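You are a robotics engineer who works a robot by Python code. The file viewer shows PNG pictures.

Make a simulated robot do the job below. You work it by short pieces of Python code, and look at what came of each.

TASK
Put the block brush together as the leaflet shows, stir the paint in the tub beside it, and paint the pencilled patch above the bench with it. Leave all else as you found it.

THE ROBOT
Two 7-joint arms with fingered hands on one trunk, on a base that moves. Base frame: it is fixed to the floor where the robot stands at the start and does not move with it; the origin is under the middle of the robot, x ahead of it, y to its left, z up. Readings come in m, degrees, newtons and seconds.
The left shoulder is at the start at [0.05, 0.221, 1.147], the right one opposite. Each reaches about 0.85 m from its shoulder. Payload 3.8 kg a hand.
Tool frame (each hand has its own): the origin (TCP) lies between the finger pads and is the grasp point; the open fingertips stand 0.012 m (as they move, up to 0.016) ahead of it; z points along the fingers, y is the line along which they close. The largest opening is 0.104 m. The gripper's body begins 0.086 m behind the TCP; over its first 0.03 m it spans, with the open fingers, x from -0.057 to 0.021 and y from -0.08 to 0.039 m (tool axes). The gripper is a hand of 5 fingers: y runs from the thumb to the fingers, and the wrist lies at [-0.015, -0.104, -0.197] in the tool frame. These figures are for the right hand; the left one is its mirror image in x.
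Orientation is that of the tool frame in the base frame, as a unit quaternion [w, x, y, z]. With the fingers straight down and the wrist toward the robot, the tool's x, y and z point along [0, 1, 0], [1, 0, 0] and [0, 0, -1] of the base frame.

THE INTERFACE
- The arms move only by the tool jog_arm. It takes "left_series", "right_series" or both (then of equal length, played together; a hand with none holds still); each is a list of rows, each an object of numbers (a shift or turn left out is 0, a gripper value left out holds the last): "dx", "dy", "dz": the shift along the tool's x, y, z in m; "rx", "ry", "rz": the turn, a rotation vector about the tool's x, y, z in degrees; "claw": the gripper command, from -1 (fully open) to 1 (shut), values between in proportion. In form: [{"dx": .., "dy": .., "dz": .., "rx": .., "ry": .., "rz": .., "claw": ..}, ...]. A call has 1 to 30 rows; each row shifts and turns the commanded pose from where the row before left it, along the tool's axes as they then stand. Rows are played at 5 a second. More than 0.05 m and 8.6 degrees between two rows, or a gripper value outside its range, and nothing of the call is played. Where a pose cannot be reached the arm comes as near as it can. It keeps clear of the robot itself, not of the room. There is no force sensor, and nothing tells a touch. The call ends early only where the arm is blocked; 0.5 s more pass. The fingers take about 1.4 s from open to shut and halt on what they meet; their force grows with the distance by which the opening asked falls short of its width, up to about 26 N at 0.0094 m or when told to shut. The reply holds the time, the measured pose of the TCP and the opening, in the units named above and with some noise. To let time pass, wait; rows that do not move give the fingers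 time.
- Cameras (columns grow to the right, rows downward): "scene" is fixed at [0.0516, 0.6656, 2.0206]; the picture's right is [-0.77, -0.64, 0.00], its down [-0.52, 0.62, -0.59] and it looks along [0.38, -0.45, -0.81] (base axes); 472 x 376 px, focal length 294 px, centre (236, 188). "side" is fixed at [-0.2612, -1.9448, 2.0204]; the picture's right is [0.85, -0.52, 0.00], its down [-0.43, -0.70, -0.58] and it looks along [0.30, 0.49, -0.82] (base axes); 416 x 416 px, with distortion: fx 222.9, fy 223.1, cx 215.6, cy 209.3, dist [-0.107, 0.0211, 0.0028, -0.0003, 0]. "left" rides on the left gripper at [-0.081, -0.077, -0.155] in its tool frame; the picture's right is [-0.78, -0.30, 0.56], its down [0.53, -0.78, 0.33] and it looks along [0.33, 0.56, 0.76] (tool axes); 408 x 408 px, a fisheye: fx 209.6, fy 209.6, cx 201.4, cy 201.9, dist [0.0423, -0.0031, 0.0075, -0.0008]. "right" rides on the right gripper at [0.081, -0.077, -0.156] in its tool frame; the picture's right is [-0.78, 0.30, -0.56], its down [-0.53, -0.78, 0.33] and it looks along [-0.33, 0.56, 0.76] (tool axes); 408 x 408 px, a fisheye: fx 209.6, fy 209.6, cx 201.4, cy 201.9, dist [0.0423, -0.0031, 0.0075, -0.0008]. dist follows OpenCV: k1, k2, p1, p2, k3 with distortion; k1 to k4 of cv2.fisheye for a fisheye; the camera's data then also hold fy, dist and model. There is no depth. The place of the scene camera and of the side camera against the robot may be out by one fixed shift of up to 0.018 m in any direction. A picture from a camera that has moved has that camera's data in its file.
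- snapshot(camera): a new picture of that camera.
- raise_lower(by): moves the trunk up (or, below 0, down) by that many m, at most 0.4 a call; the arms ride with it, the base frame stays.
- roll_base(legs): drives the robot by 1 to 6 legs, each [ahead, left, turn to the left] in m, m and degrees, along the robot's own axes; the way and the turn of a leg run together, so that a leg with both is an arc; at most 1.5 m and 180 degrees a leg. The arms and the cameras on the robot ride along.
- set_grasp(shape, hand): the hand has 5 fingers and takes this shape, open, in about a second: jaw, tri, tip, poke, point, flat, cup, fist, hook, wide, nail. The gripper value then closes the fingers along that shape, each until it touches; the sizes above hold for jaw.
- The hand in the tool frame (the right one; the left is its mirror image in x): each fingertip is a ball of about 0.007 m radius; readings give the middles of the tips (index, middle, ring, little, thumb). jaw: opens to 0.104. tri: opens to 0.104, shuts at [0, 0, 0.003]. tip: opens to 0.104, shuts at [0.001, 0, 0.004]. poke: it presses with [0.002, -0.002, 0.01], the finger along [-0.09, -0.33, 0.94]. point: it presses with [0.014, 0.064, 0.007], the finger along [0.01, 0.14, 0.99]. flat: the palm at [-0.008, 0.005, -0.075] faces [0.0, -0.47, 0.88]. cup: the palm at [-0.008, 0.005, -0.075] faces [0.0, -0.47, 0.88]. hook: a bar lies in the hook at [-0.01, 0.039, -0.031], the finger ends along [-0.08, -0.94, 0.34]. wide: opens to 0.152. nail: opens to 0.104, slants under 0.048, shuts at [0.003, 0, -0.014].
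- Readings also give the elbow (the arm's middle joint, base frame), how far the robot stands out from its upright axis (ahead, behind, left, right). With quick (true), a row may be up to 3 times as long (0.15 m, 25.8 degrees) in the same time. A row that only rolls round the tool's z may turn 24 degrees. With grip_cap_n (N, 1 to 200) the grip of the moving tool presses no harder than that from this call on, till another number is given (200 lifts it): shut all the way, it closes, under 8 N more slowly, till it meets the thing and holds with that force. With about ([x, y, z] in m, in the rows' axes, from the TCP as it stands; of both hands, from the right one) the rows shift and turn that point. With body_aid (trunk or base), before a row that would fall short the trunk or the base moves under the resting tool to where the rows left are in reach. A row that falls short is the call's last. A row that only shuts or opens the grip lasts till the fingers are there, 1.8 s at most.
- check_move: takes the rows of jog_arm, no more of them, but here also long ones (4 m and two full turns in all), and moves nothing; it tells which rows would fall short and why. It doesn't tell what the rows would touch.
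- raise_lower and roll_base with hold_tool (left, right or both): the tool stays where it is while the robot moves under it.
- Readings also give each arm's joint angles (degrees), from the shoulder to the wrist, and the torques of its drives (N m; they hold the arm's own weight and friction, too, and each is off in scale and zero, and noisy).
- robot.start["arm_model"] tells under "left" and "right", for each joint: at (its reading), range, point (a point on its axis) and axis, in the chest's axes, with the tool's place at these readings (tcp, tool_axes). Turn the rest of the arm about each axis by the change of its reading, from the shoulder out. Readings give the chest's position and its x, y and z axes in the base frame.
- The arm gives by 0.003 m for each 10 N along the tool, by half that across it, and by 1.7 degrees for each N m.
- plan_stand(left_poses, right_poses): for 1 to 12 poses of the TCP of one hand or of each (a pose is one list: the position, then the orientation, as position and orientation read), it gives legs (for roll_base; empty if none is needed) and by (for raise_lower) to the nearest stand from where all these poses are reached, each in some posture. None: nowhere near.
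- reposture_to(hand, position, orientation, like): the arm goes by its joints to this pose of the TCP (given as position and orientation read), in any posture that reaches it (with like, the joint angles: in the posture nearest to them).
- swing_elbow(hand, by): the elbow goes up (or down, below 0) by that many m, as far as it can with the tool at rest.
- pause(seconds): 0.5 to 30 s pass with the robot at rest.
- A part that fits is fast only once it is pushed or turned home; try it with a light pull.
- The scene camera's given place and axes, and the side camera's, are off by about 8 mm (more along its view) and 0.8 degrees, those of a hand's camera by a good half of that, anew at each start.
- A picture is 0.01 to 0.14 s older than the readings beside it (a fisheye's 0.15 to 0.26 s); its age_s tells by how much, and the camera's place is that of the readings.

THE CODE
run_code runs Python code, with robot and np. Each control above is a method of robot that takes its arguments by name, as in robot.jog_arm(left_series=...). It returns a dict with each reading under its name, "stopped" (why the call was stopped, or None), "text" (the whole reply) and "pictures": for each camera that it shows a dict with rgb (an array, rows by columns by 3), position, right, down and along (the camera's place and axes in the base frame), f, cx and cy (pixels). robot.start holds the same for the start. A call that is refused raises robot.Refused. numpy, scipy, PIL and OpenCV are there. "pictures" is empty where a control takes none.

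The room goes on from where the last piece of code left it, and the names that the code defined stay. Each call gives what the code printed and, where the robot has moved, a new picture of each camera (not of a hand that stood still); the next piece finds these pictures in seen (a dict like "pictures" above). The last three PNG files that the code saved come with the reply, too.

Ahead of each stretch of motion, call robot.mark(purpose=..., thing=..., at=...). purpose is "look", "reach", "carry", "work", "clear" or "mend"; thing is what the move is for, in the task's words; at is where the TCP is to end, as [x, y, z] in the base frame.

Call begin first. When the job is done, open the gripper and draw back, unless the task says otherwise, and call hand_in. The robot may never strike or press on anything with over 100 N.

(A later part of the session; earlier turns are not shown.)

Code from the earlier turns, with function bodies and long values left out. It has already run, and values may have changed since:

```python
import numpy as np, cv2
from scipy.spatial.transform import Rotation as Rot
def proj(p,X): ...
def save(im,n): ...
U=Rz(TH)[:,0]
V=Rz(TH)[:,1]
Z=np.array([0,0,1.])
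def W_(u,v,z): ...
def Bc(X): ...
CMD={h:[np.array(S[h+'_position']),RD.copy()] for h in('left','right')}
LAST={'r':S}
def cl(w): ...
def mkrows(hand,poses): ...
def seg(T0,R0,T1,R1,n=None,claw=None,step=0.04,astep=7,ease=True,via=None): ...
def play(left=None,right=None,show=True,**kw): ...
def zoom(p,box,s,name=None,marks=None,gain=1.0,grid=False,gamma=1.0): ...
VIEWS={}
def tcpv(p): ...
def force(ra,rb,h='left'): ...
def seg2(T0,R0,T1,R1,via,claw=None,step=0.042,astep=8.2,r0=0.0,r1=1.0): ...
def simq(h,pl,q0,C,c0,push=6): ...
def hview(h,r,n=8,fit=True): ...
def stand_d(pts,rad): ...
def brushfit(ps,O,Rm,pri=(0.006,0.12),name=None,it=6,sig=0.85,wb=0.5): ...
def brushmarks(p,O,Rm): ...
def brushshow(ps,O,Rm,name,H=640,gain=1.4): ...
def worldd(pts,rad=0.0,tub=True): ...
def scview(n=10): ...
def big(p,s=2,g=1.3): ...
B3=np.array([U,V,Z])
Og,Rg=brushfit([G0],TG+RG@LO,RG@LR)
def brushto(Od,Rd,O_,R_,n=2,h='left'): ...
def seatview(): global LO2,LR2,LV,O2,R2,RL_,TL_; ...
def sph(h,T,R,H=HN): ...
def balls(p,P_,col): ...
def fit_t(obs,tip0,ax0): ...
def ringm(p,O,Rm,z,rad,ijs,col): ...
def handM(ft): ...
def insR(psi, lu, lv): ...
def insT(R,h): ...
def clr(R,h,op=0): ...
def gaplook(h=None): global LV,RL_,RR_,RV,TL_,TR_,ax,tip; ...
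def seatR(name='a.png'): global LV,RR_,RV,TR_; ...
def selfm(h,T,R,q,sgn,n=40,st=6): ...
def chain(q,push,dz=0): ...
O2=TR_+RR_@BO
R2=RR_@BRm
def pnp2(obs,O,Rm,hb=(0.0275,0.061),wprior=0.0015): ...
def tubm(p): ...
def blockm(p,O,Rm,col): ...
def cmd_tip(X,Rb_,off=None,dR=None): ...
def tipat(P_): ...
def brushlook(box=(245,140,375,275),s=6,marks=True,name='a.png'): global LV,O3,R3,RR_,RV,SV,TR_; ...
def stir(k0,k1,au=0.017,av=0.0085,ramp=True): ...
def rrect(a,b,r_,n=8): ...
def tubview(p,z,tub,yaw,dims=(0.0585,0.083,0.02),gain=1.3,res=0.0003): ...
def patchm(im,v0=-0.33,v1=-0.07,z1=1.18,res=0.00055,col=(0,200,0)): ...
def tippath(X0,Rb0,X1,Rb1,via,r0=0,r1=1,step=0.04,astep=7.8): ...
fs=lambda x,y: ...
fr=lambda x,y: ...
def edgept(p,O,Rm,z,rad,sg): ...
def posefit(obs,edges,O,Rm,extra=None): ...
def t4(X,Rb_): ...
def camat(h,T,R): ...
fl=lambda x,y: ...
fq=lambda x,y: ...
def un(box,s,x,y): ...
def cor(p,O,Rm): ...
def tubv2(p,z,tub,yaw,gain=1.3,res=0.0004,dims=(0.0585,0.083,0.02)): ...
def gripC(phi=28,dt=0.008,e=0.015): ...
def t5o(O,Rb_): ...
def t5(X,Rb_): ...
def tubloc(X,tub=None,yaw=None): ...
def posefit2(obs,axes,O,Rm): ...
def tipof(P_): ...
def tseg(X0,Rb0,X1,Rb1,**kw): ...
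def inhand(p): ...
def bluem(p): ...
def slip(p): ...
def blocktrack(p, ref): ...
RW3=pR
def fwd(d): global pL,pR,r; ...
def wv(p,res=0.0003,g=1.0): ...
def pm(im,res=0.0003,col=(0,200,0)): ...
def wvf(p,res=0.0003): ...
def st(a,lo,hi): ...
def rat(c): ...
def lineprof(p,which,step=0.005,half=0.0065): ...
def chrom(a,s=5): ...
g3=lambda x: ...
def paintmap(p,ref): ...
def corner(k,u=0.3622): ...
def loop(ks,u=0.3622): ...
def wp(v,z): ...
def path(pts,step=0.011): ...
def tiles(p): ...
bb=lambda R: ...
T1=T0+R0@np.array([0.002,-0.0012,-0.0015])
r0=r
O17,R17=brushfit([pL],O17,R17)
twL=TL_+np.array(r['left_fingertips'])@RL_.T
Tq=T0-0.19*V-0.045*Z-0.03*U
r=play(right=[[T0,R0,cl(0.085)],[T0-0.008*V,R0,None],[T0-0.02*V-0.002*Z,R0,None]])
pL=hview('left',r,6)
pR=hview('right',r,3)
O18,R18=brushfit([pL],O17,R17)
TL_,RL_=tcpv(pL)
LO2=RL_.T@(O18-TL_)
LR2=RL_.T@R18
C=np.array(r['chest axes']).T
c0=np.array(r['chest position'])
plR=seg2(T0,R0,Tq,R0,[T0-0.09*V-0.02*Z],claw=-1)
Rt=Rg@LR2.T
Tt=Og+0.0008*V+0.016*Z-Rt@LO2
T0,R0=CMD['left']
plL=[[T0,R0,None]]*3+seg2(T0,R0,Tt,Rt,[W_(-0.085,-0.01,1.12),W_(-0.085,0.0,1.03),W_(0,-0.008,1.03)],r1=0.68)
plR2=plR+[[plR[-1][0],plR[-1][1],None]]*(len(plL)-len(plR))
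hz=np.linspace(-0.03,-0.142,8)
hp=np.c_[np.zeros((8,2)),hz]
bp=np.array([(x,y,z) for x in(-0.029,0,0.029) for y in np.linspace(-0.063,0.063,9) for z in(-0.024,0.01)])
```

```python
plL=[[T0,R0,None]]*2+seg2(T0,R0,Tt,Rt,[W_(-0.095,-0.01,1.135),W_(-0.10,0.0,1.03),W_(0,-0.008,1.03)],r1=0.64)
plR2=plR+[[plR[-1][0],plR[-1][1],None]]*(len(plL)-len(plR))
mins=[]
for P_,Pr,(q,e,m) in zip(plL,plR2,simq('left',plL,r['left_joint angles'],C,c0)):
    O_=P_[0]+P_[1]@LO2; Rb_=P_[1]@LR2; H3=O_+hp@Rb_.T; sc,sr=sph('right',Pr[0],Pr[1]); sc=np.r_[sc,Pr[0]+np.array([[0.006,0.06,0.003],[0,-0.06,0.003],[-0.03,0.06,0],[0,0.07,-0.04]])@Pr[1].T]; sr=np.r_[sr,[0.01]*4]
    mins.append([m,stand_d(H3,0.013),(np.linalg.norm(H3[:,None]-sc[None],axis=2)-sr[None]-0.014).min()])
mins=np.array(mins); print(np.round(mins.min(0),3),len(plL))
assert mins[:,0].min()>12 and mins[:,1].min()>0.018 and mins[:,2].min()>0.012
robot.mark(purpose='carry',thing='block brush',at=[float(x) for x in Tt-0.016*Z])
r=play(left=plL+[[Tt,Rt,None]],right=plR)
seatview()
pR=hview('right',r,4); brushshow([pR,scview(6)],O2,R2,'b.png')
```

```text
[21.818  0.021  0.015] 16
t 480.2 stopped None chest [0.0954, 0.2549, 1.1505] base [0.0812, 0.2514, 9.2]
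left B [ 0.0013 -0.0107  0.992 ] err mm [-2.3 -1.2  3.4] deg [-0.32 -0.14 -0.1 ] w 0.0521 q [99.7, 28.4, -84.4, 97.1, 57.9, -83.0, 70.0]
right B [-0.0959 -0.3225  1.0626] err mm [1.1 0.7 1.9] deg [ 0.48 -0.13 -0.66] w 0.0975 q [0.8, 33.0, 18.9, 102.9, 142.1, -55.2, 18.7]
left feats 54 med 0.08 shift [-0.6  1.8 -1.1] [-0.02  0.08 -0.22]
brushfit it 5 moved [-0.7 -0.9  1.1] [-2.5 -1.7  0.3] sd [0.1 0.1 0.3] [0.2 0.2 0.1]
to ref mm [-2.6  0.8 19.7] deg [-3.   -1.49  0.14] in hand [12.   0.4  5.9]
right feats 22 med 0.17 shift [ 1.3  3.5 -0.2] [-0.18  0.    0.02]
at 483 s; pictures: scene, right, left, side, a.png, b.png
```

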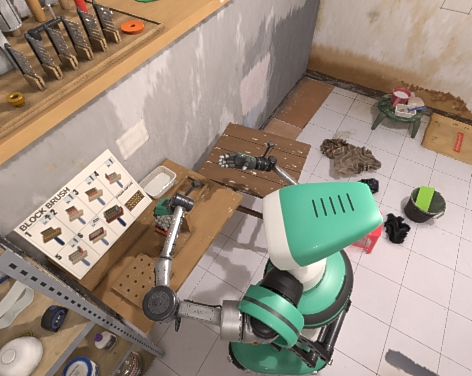

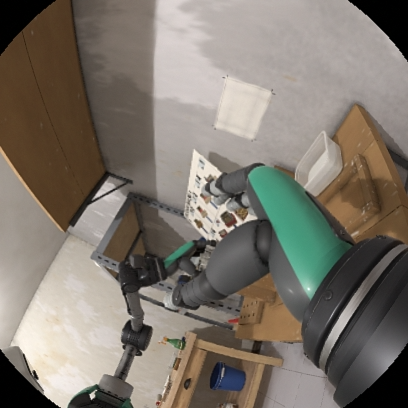

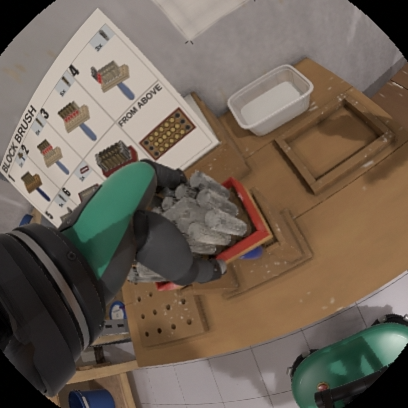

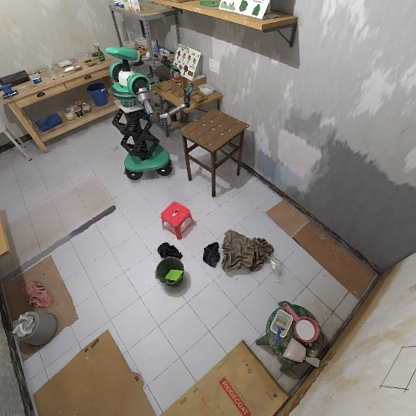

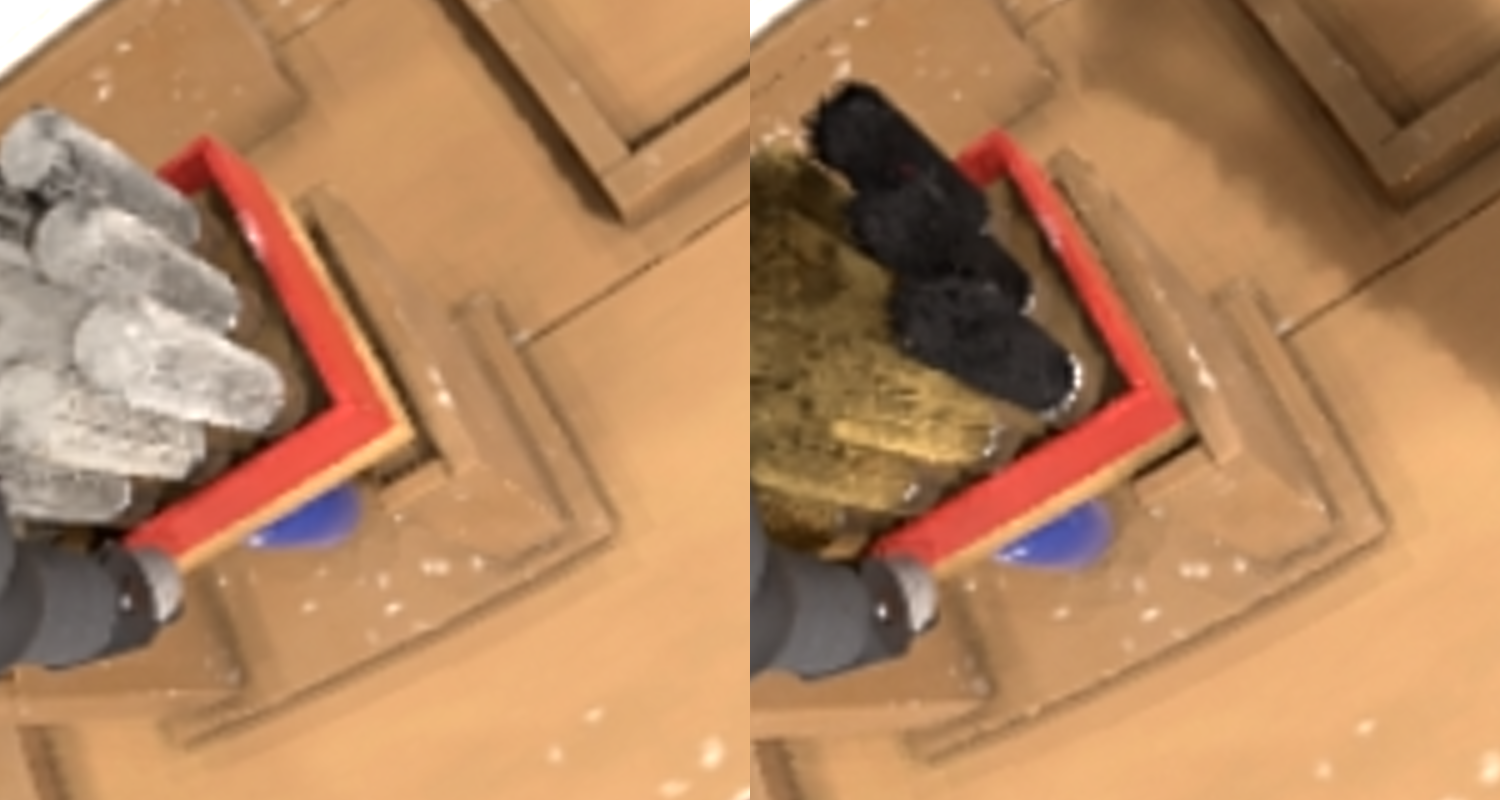

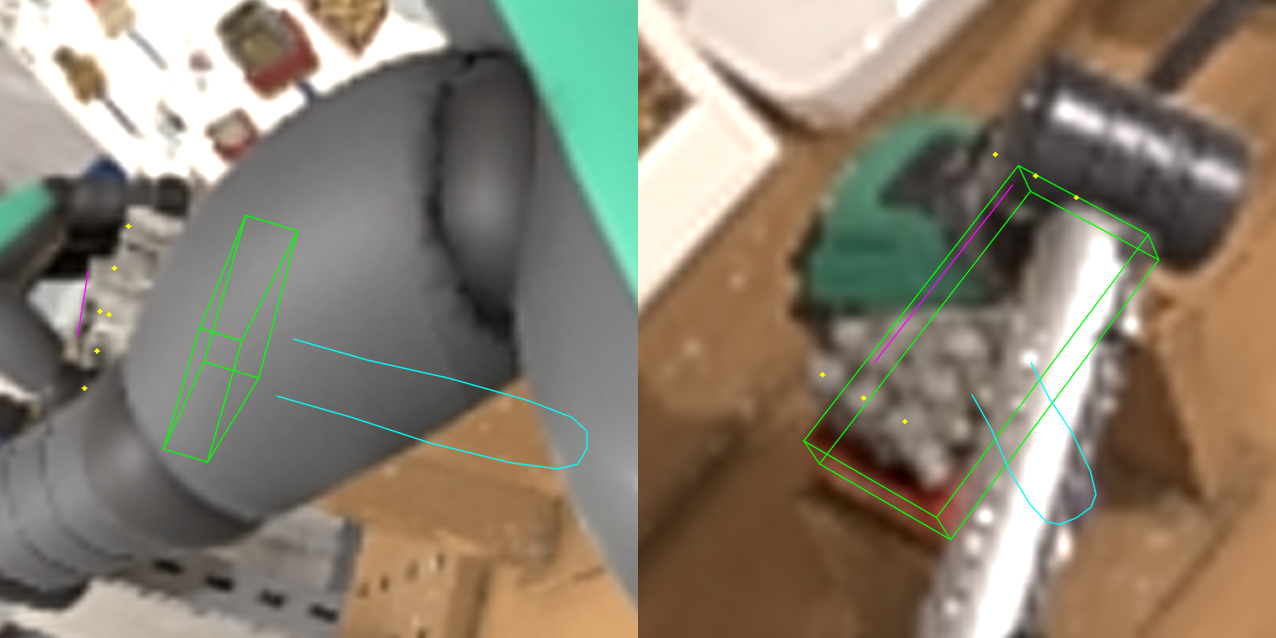

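```python
seatview()
pl=brushto(Og+0.0008*V+0.009*Z,Rg,O2,R2,n=2)
r=play(left=pl)
seatview(); print(r['left_gripper_width'],r['left_fingertips'])
```

```text
left feats 54 med 0.08 shift [-0.6  1.7 -1. ] [-0.02  0.08 -0.22]
brushfit it 5 moved [ 0.3 -0.5  0.3] [-0.7 -0.8  0.9] sd [0.1 0.1 0.3] [0.2 0.2 0.1]
to ref mm [-2.4  0.1 20.1] deg [-3.77 -2.24  1.07] in hand [11.4  0.6  5.6]
t 488.9 stopped None chest [0.0953, 0.255, 1.1506] base [0.0812, 0.2514, 9.2]
left B [ 0.0029 -0.0088  0.9814] err mm [-3.1  0.3  4.7] deg [-0.29 -0.11  0.16] w 0.0522 q [99.8, 25.8, -85.7, 93.8, 58.6, -84.7, 66.9]
left feats 51 med 0.06 shift [-0.5  0.5 -1.1] [ 0.01 -0.09 -0.13]
brushfit it 5 moved [ 0.1  0.1 -0.1] [1.3 0.1 0.1] sd [0.1 0.1 0.3] [0.2 0.2 0.1]
to ref mm [-0.4  1.1  9.5] deg [ 1.45 -0.3   0.27] in hand [11.5  0.7  5.7]
0.0522 [[-0.005, 0.0351, 0.0046], [0.012, 0.0353, 0.004], [0.0269, 0.0349, -0.0007], [0.0419, 0.0312, -0.0118], [-0.0009, -0.0352, 0.0029]]
at 489 s; pictures: scene, left, side, a.png
```

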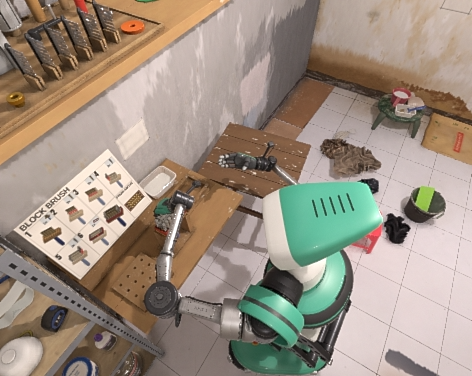

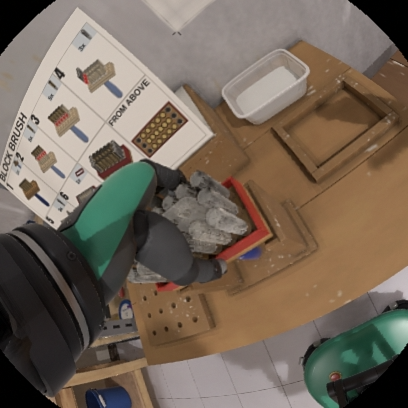

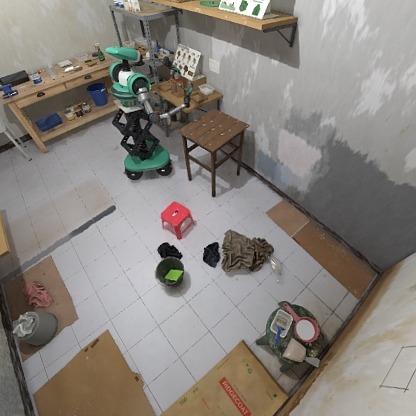

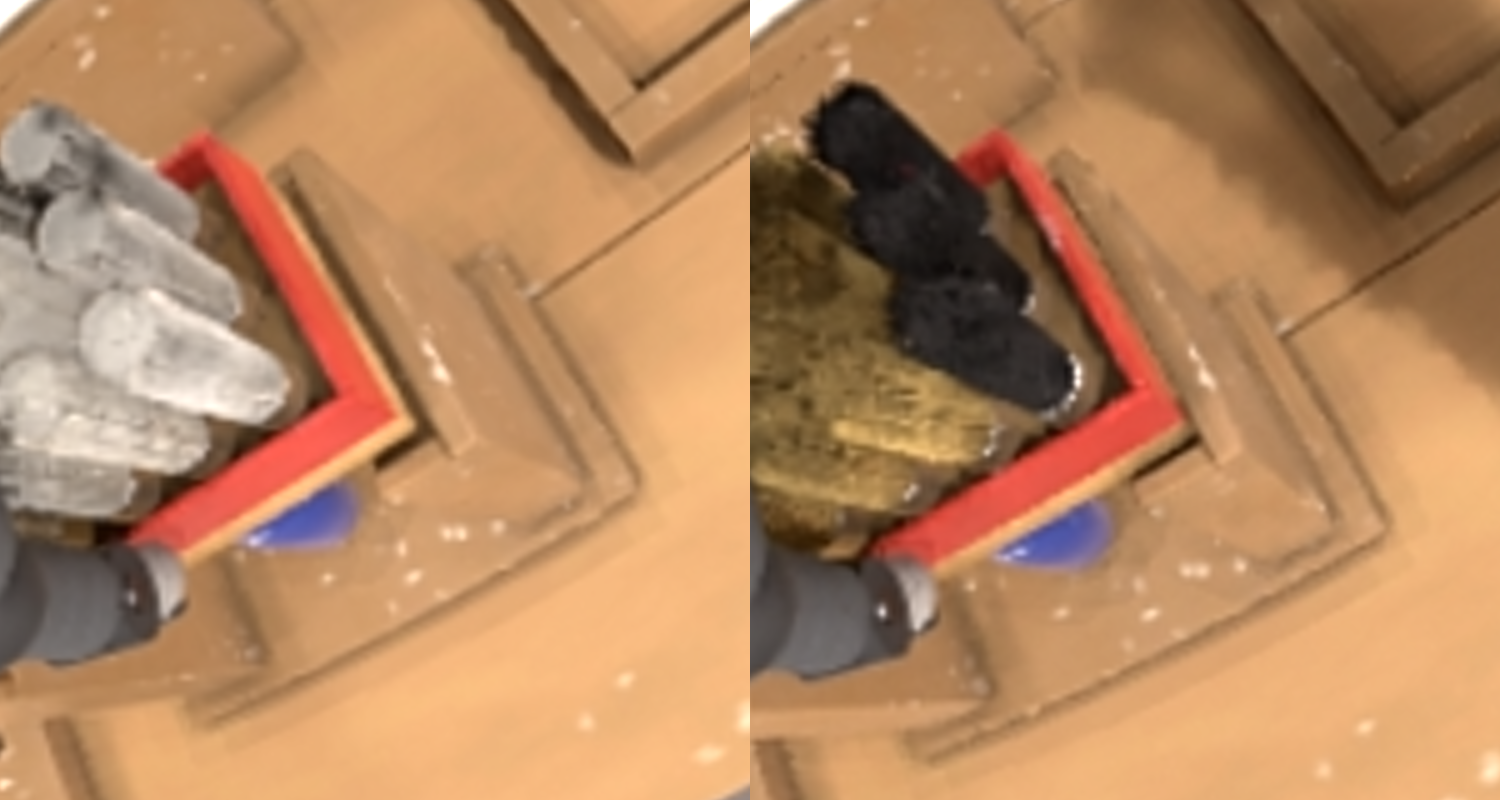

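```python
r0=r
pl=brushto(Og+0.0008*V-0.002*Z,Rot.from_rotvec(0.5*Rot.from_matrix(Rg@R2.T).as_rotvec()).as_matrix()@R2,O2,R2,n=3)
r=play(left=pl)
seatview(); print(force(r0,r,'left'),r['left_gripper_width'])
```

```text
t 492.5 stopped None chest [0.0953, 0.2533, 1.1504] base [0.0812, 0.2514, 9.2]
left B [ 0.0028 -0.0086  0.9704] err mm [-3.5  0.8  5.1] deg [-0.02 -0.5  -0.19] w 0.0514 q [98.6, 26.3, -85.8, 94.2, 57.8, -83.2, 66.9]
left feats 48 med 0.08 shift [-0.3  0.4  0.3] [-0.07  0.04 -0.14]
brushfit it 5 moved [-0.1 -0.4  0.3] [-0.3  0.4 -1.2] sd [0.1 0.1 0.3] [0.2 0.2 0.1]
to ref mm [-0.3  0.2  0.5] deg [ 0.51  0.02 -1.49] in hand [11.2  0.5  5.5]
[-0.6  1.6  4.9] 0.0514
at 493 s; pictures: scene, left, side, a.png
```

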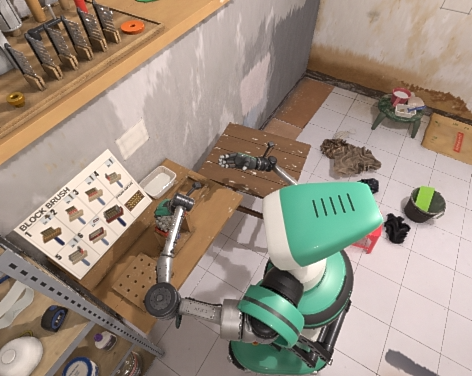

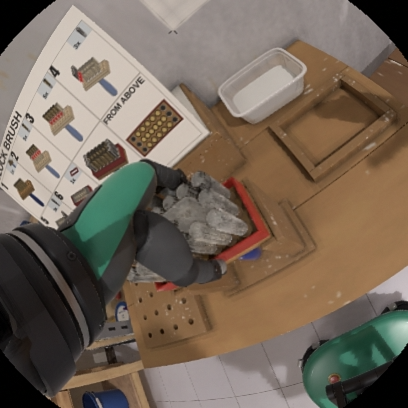

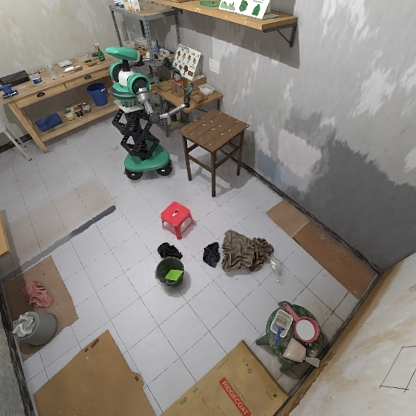

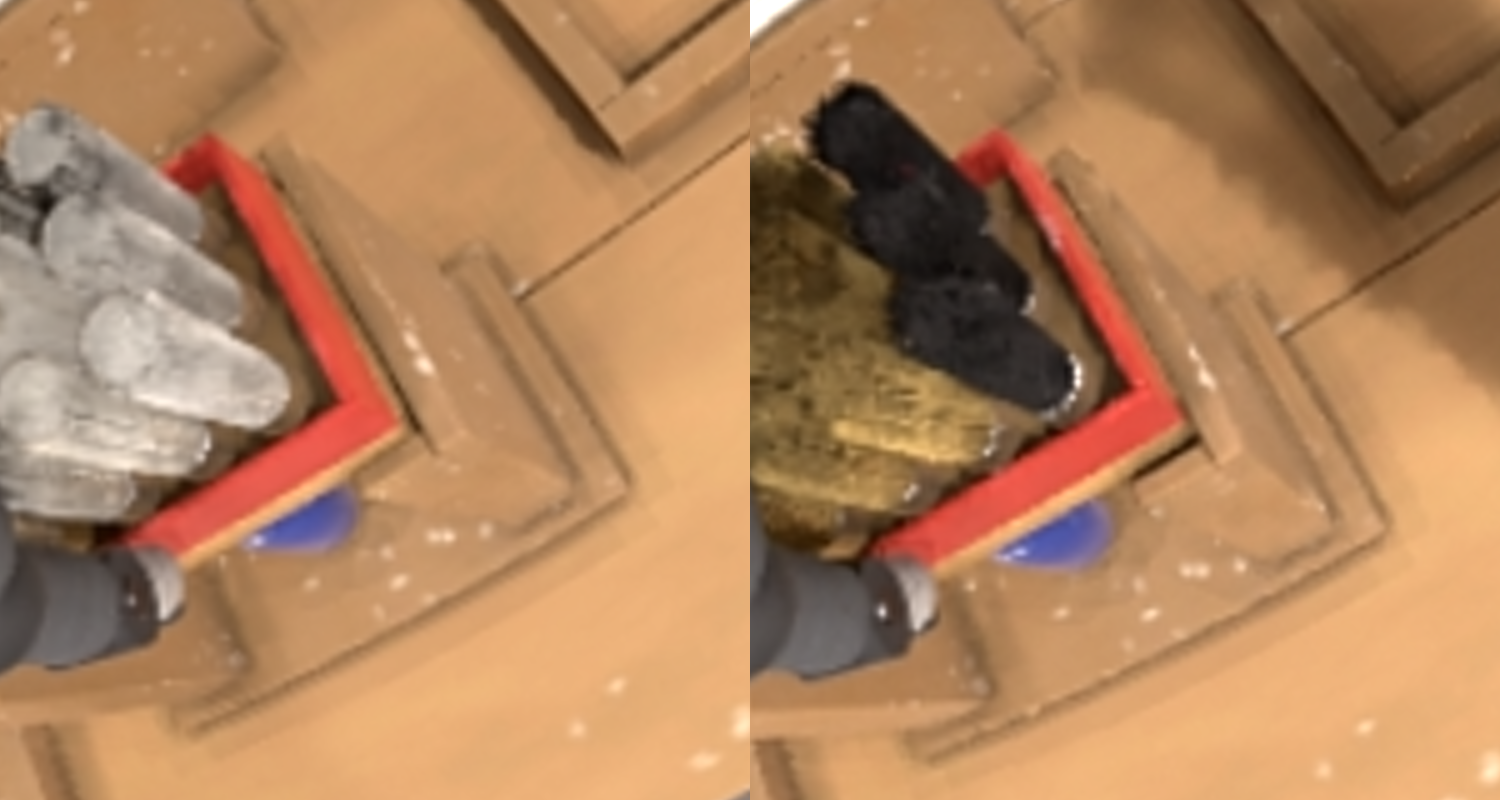

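```python
T0,R0=CMD['left']
Te=T0+0.17*Z-0.06*U+0.03*V
pl=[[T0,R0,cl(0.09)],[T0+0.002*Z,R0,None]]+seg(T0+0.002*Z,R0,T0+0.085*Z,R0,n=4,ease=False)+seg(T0+0.085*Z,R0,Te,R0,n=4,via=[T0+0.14*Z],claw=-1)
pl[2][0]=T0+0.014*Z
C=np.array(r['chest axes']).T; c0=np.array(r['chest position'])
ms=[m for q,e,m in simq('left',pl,r['left_joint angles'],C,c0)]; print(np.round(ms)); assert min(ms)>8
robot.mark(purpose='clear',thing='block brush',at=[float(x) for x in Te])
r=play(left=pl+[[Te,R0,None]])
pL=hview('left',r,10); pR=hview('right',r,8); pS=scview(10)
O19,R19=brushfit([pL],O2,R2); print('to ref mm',np.round((Bc(O19)-Bc(Og))*1000,1),np.round(B3@Rot.from_matrix(R19@Rg.T).as_rotvec(degrees=True),1))
save(np.hstack([big(pL,2,1.35),big(pR,2,1.3)]),'a.png')
save(np.hstack([zoom(VIEWS['s0'],(0,100,260,330),3.5,None,gain=1.05),zoom(pS,(0,100,260,330),3.5,None,gain=1.05)]),'b.png')
```

```text
[32. 33. 32. 30. 29. 28. 27. 25. 23. 22.]
t 497.3 stopped None chest [0.094, 0.2544, 1.1523] base [0.0812, 0.2514, 9.2]
left B [-0.0582  0.0209  1.1375] err mm [-4.5  0.3  2.2] deg [-0.21 -0.18 -0.42] w 0.0987 q [112.1, 31.2, -73.8, 100.5, 72.9, -100.0, 63.2]
left feats 56 med 0.07 shift [-0.9  1.7 -0.4] [-0.04  0.03 -0.14]
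right feats 22 med 0.14 shift [ 1.4  3.4 -0.3] [-0.12 -0.03  0.13]
brushfit it 5 moved [-0.5  0.9 -0.7] [-1.6  0.6 -0.7] sd [0.2 0.2 0.7] [0.4 0.4 0.2]
to ref mm [-0.6  1.2 -0.2] [-1.   0.8 -2.2]
at 499 s; pictures: scene, left, side, a.png, b.png
```

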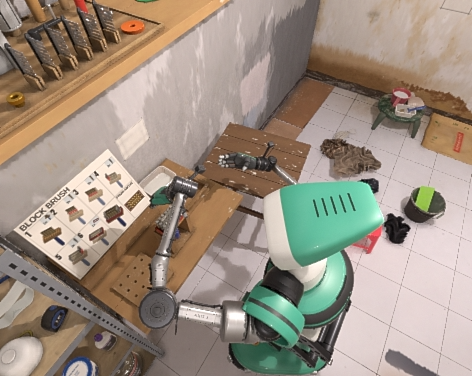

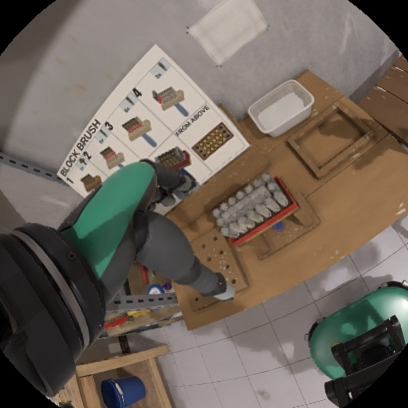

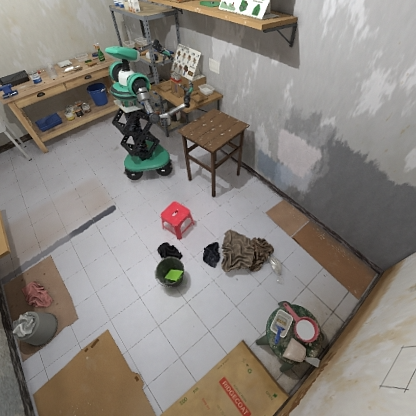

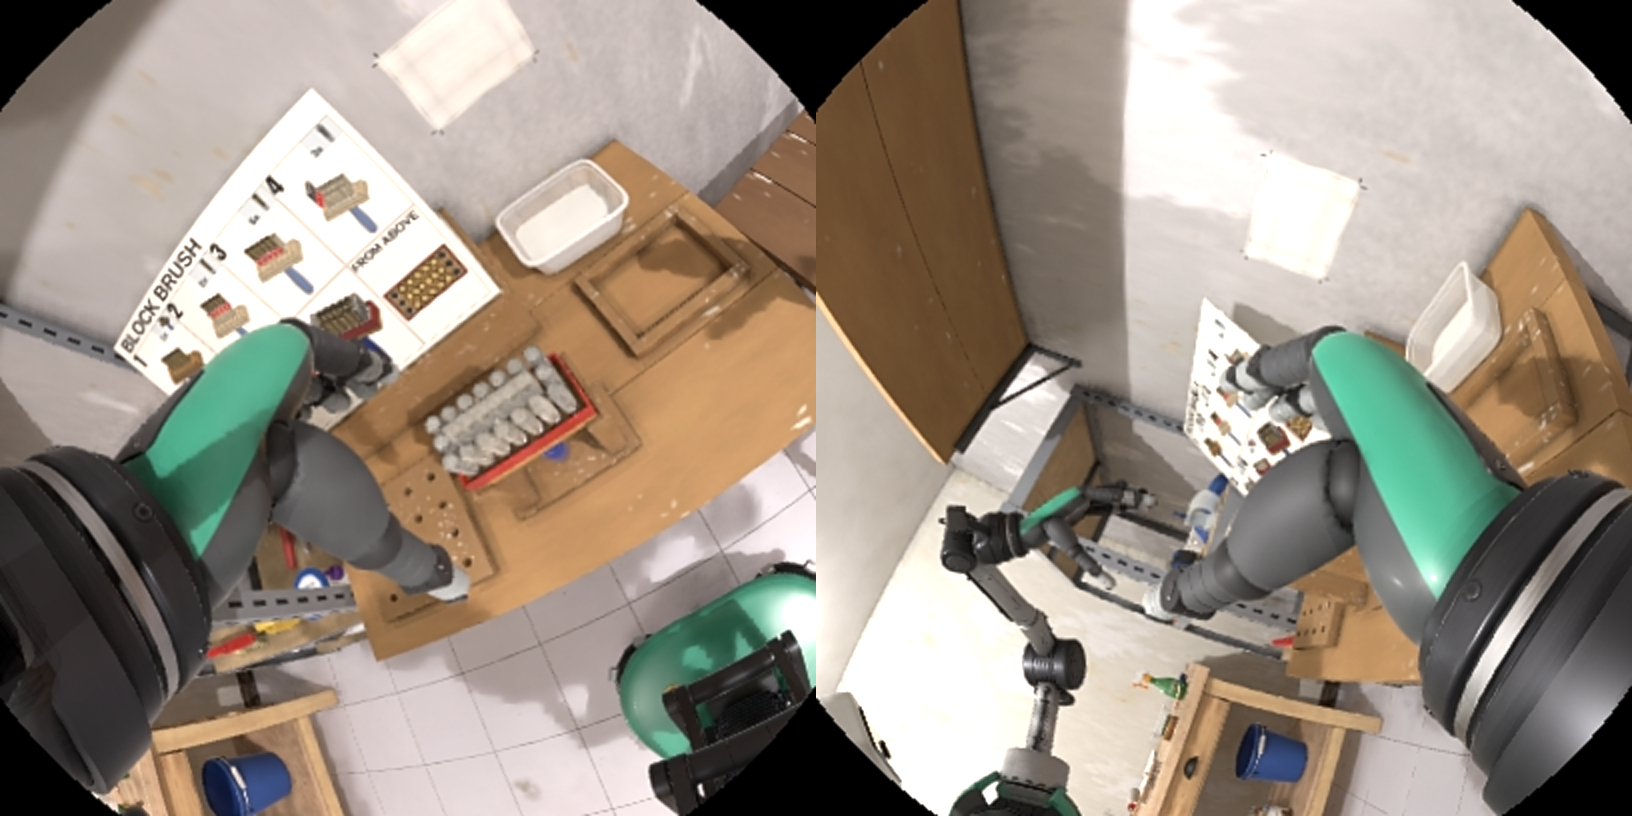

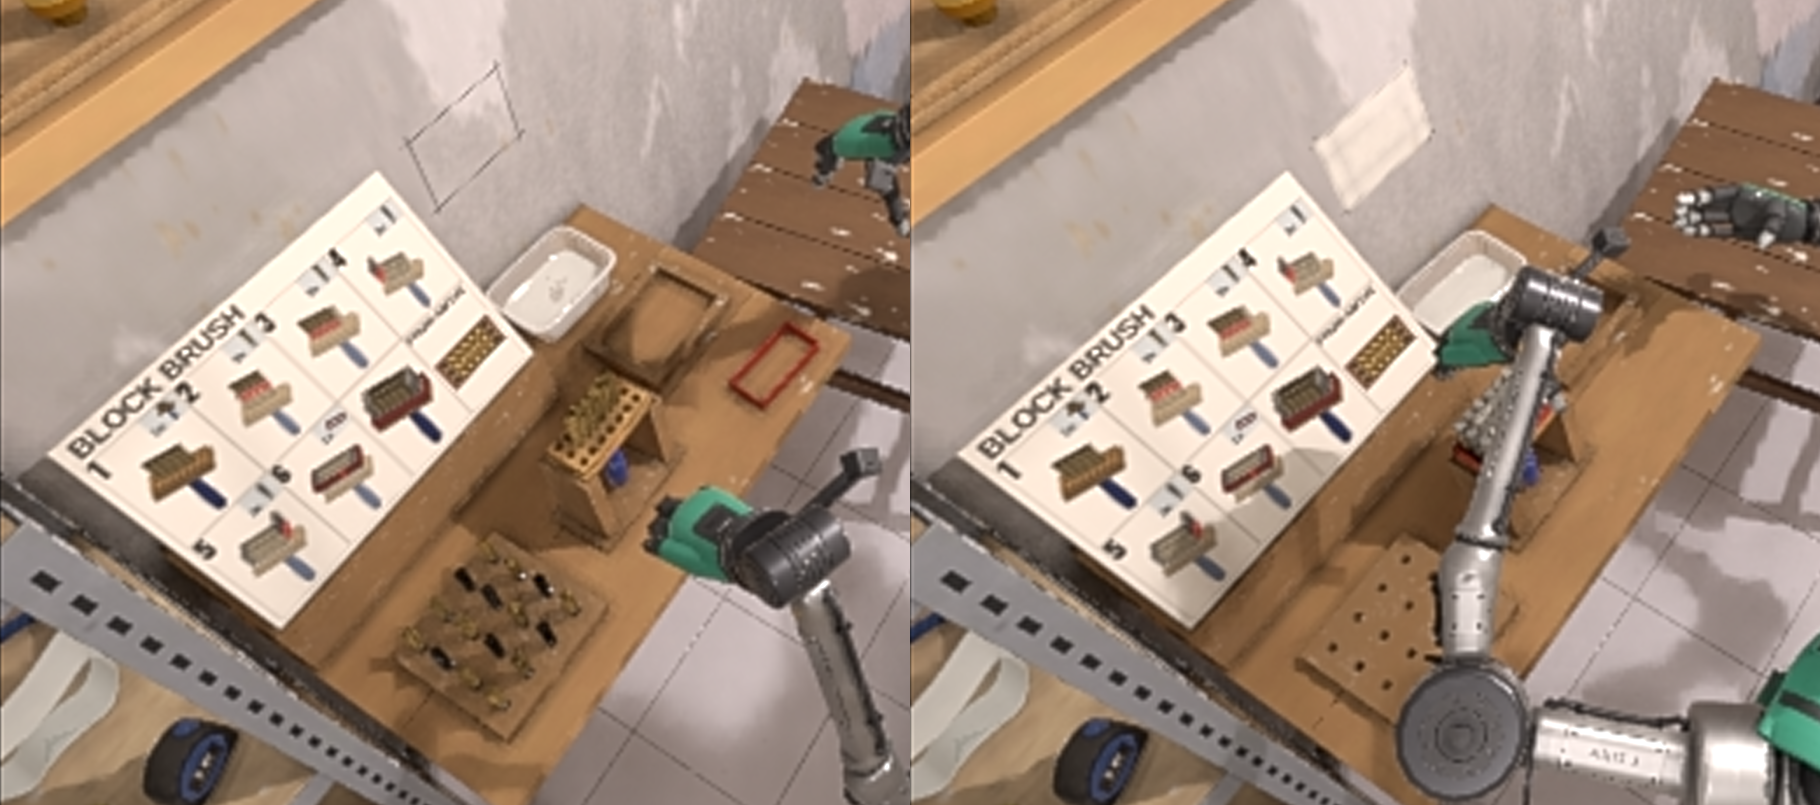

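```python
pL=hview('left',LAST['r'],16)
tp=np.array([(0.018*i,y,0.051) for i in(-1,1) for y in(-0.0495,-0.033,-0.0165,0,0.0165,0.033,0.0495)]+[(0,-0.0495,0.051),(0,0.0495,0.051)])
a=zoom(pL,(200,160,320,270),7,None,gain=1.4); b=zoom(pL,(200,160,320,270),7,None,marks=[(proj(pL,O19+tp@R19.T),(255,0,0))],gain=1.4)
save(np.hstack([a,b]),'a.png')
save(np.hstack([tubv2(pL,0.857,(0.270,-0.188),-1.3,1.2)[:550],pm(wv(pL,g=1.15))[:550]]),'b.png')
```

```text
left feats 57 med 0.08 shift [-1.1  1.9 -1. ] [-0.04 -0.03 -0.17]
at 502 s; pictures: a.png, b.png
```

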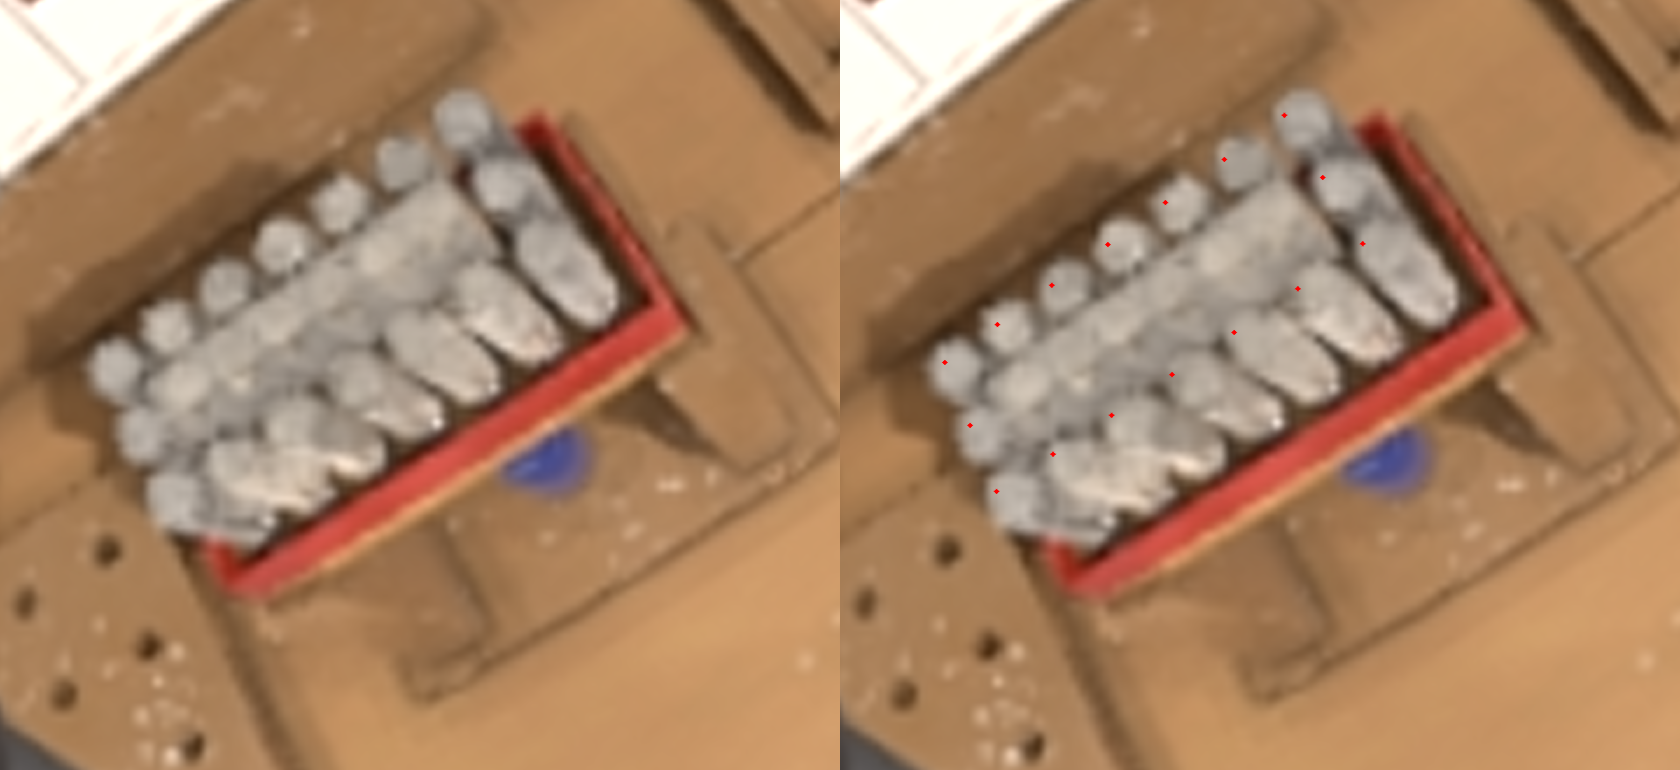

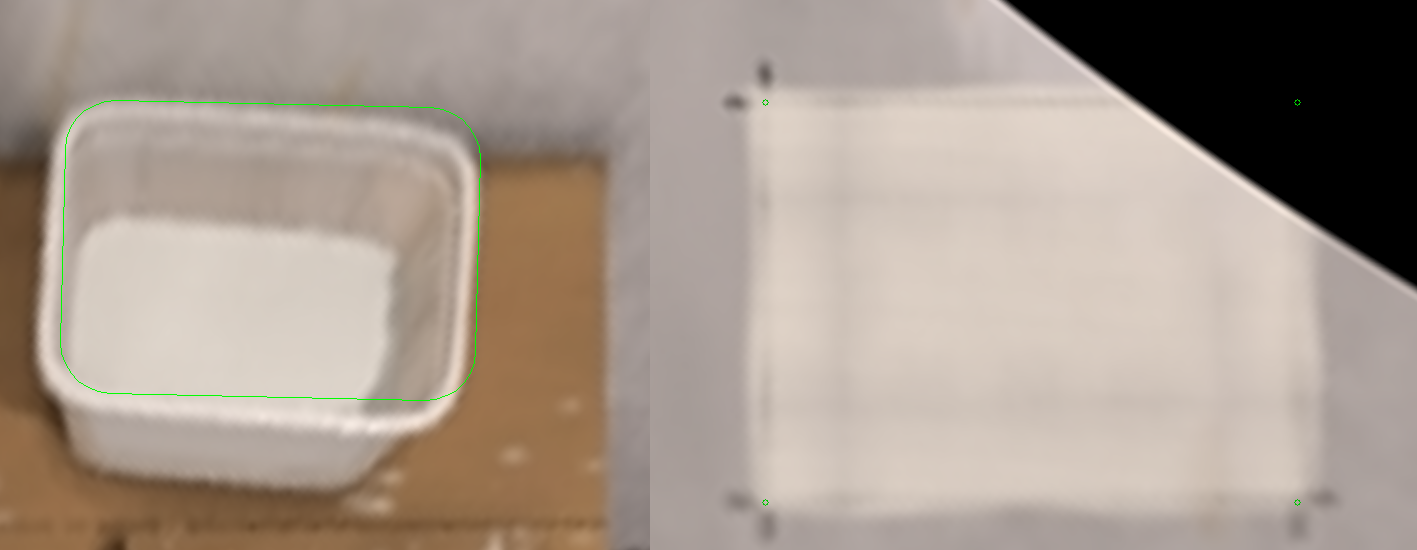

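```python
pa=pL; Oa,Ra_=brushfit([pa],O19,R19); r0=LAST['r']
r=robot.pause(seconds=2); LAST['r']=r
pb=hview('left',r,12); Ob,Rb2=brushfit([pb],Oa,Ra_)
for O_,R_ in((Oa,Ra_),(Ob,Rb2)): print(np.round((Bc(O_)-Bc(Og))*1000,1),np.round(B3@Rot.from_matrix(R_@Rg.T).as_rotvec(degrees=True),1))
for h in('left','right'): print(r0[h+'_joint angles'],r[h+'_joint angles'],r[h+'_gripper_width'],np.round(Bc(np.array(r[h+'_position'])),3))
d=np.abs(pa['fl']-pb['fl']).mean(2)
save(np.hstack([zoom(pb,(200,160,320,270),6,None,marks=brushmarks(pb,Ob,Rb2),gain=1.4),cv2.resize(g3(st(d,0,30)),(660,660))]),'a.png')
```

```text
brushfit it 5 moved [-1.2 -0.4  3.1] [-0.5  0.1 -0.1] sd [0.2 0.2 0.7] [0.3 0.3 0.2]
left feats 57 med 0.08 shift [-0.9  1.8 -0.7] [-0.03 -0.   -0.15]
brushfit it 3 moved [ 0.1 -0.1  0.2] [-0.1  0.1  0. ] sd [0.2 0.2 0.7] [0.3 0.3 0.2]
[-1.9  0.9  2.9] [-1.4  0.9 -2.3]
[-1.8  0.8  3.1] [-1.5  1.1 -2.3]
[112.1, 31.2, -73.8, 100.5, 72.9, -100.0, 63.2] [112.1, 31.2, -73.8, 100.5, 72.9, -100.0, 63.2] 0.0987 [-0.058  0.021  1.137]
[0.9, 32.6, 18.8, 102.5, 141.7, -55.6, 18.6] [0.9, 32.6, 18.8, 102.5, 141.7, -55.6, 18.6] 0.0975 [-0.096 -0.323  1.062]
at 506 s; pictures: scene, side, a.png
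```

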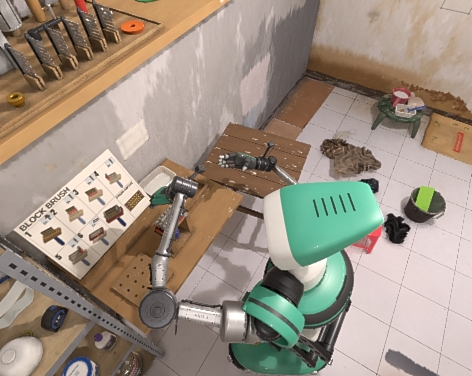

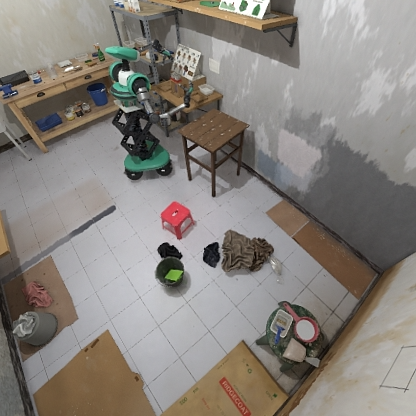

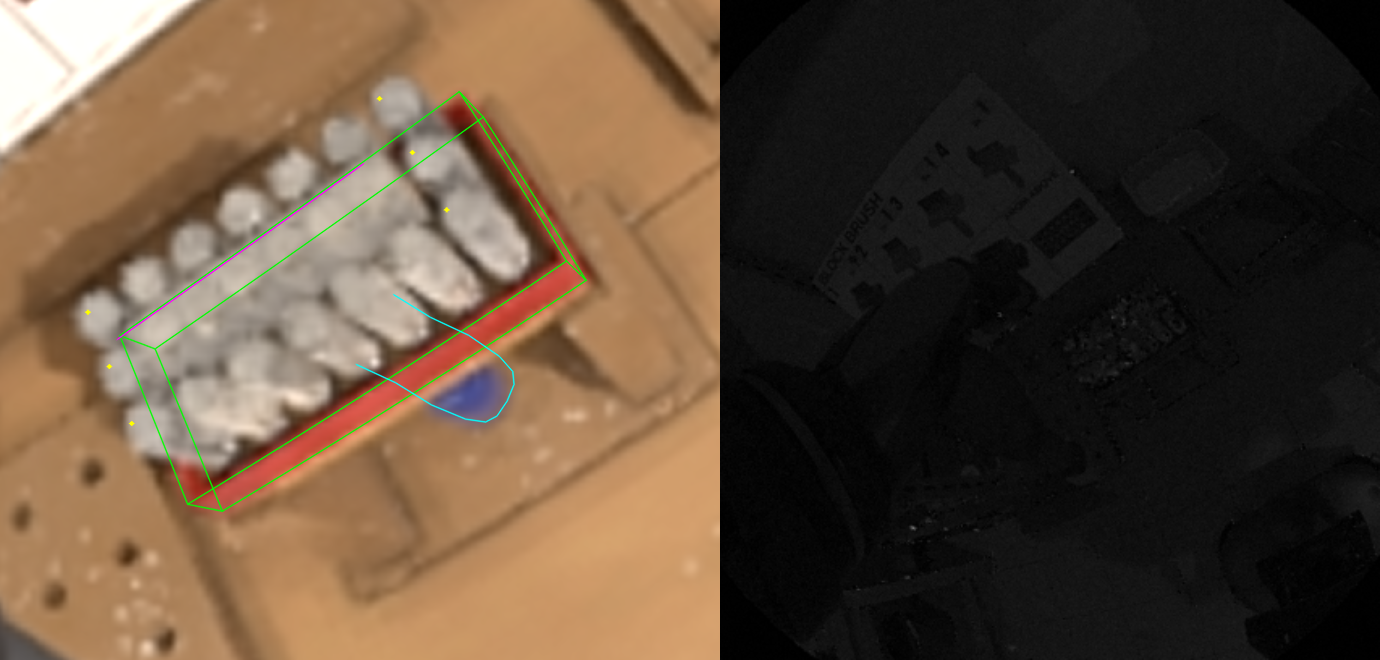

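Request:
hand_in()

```text
Handed in.
```

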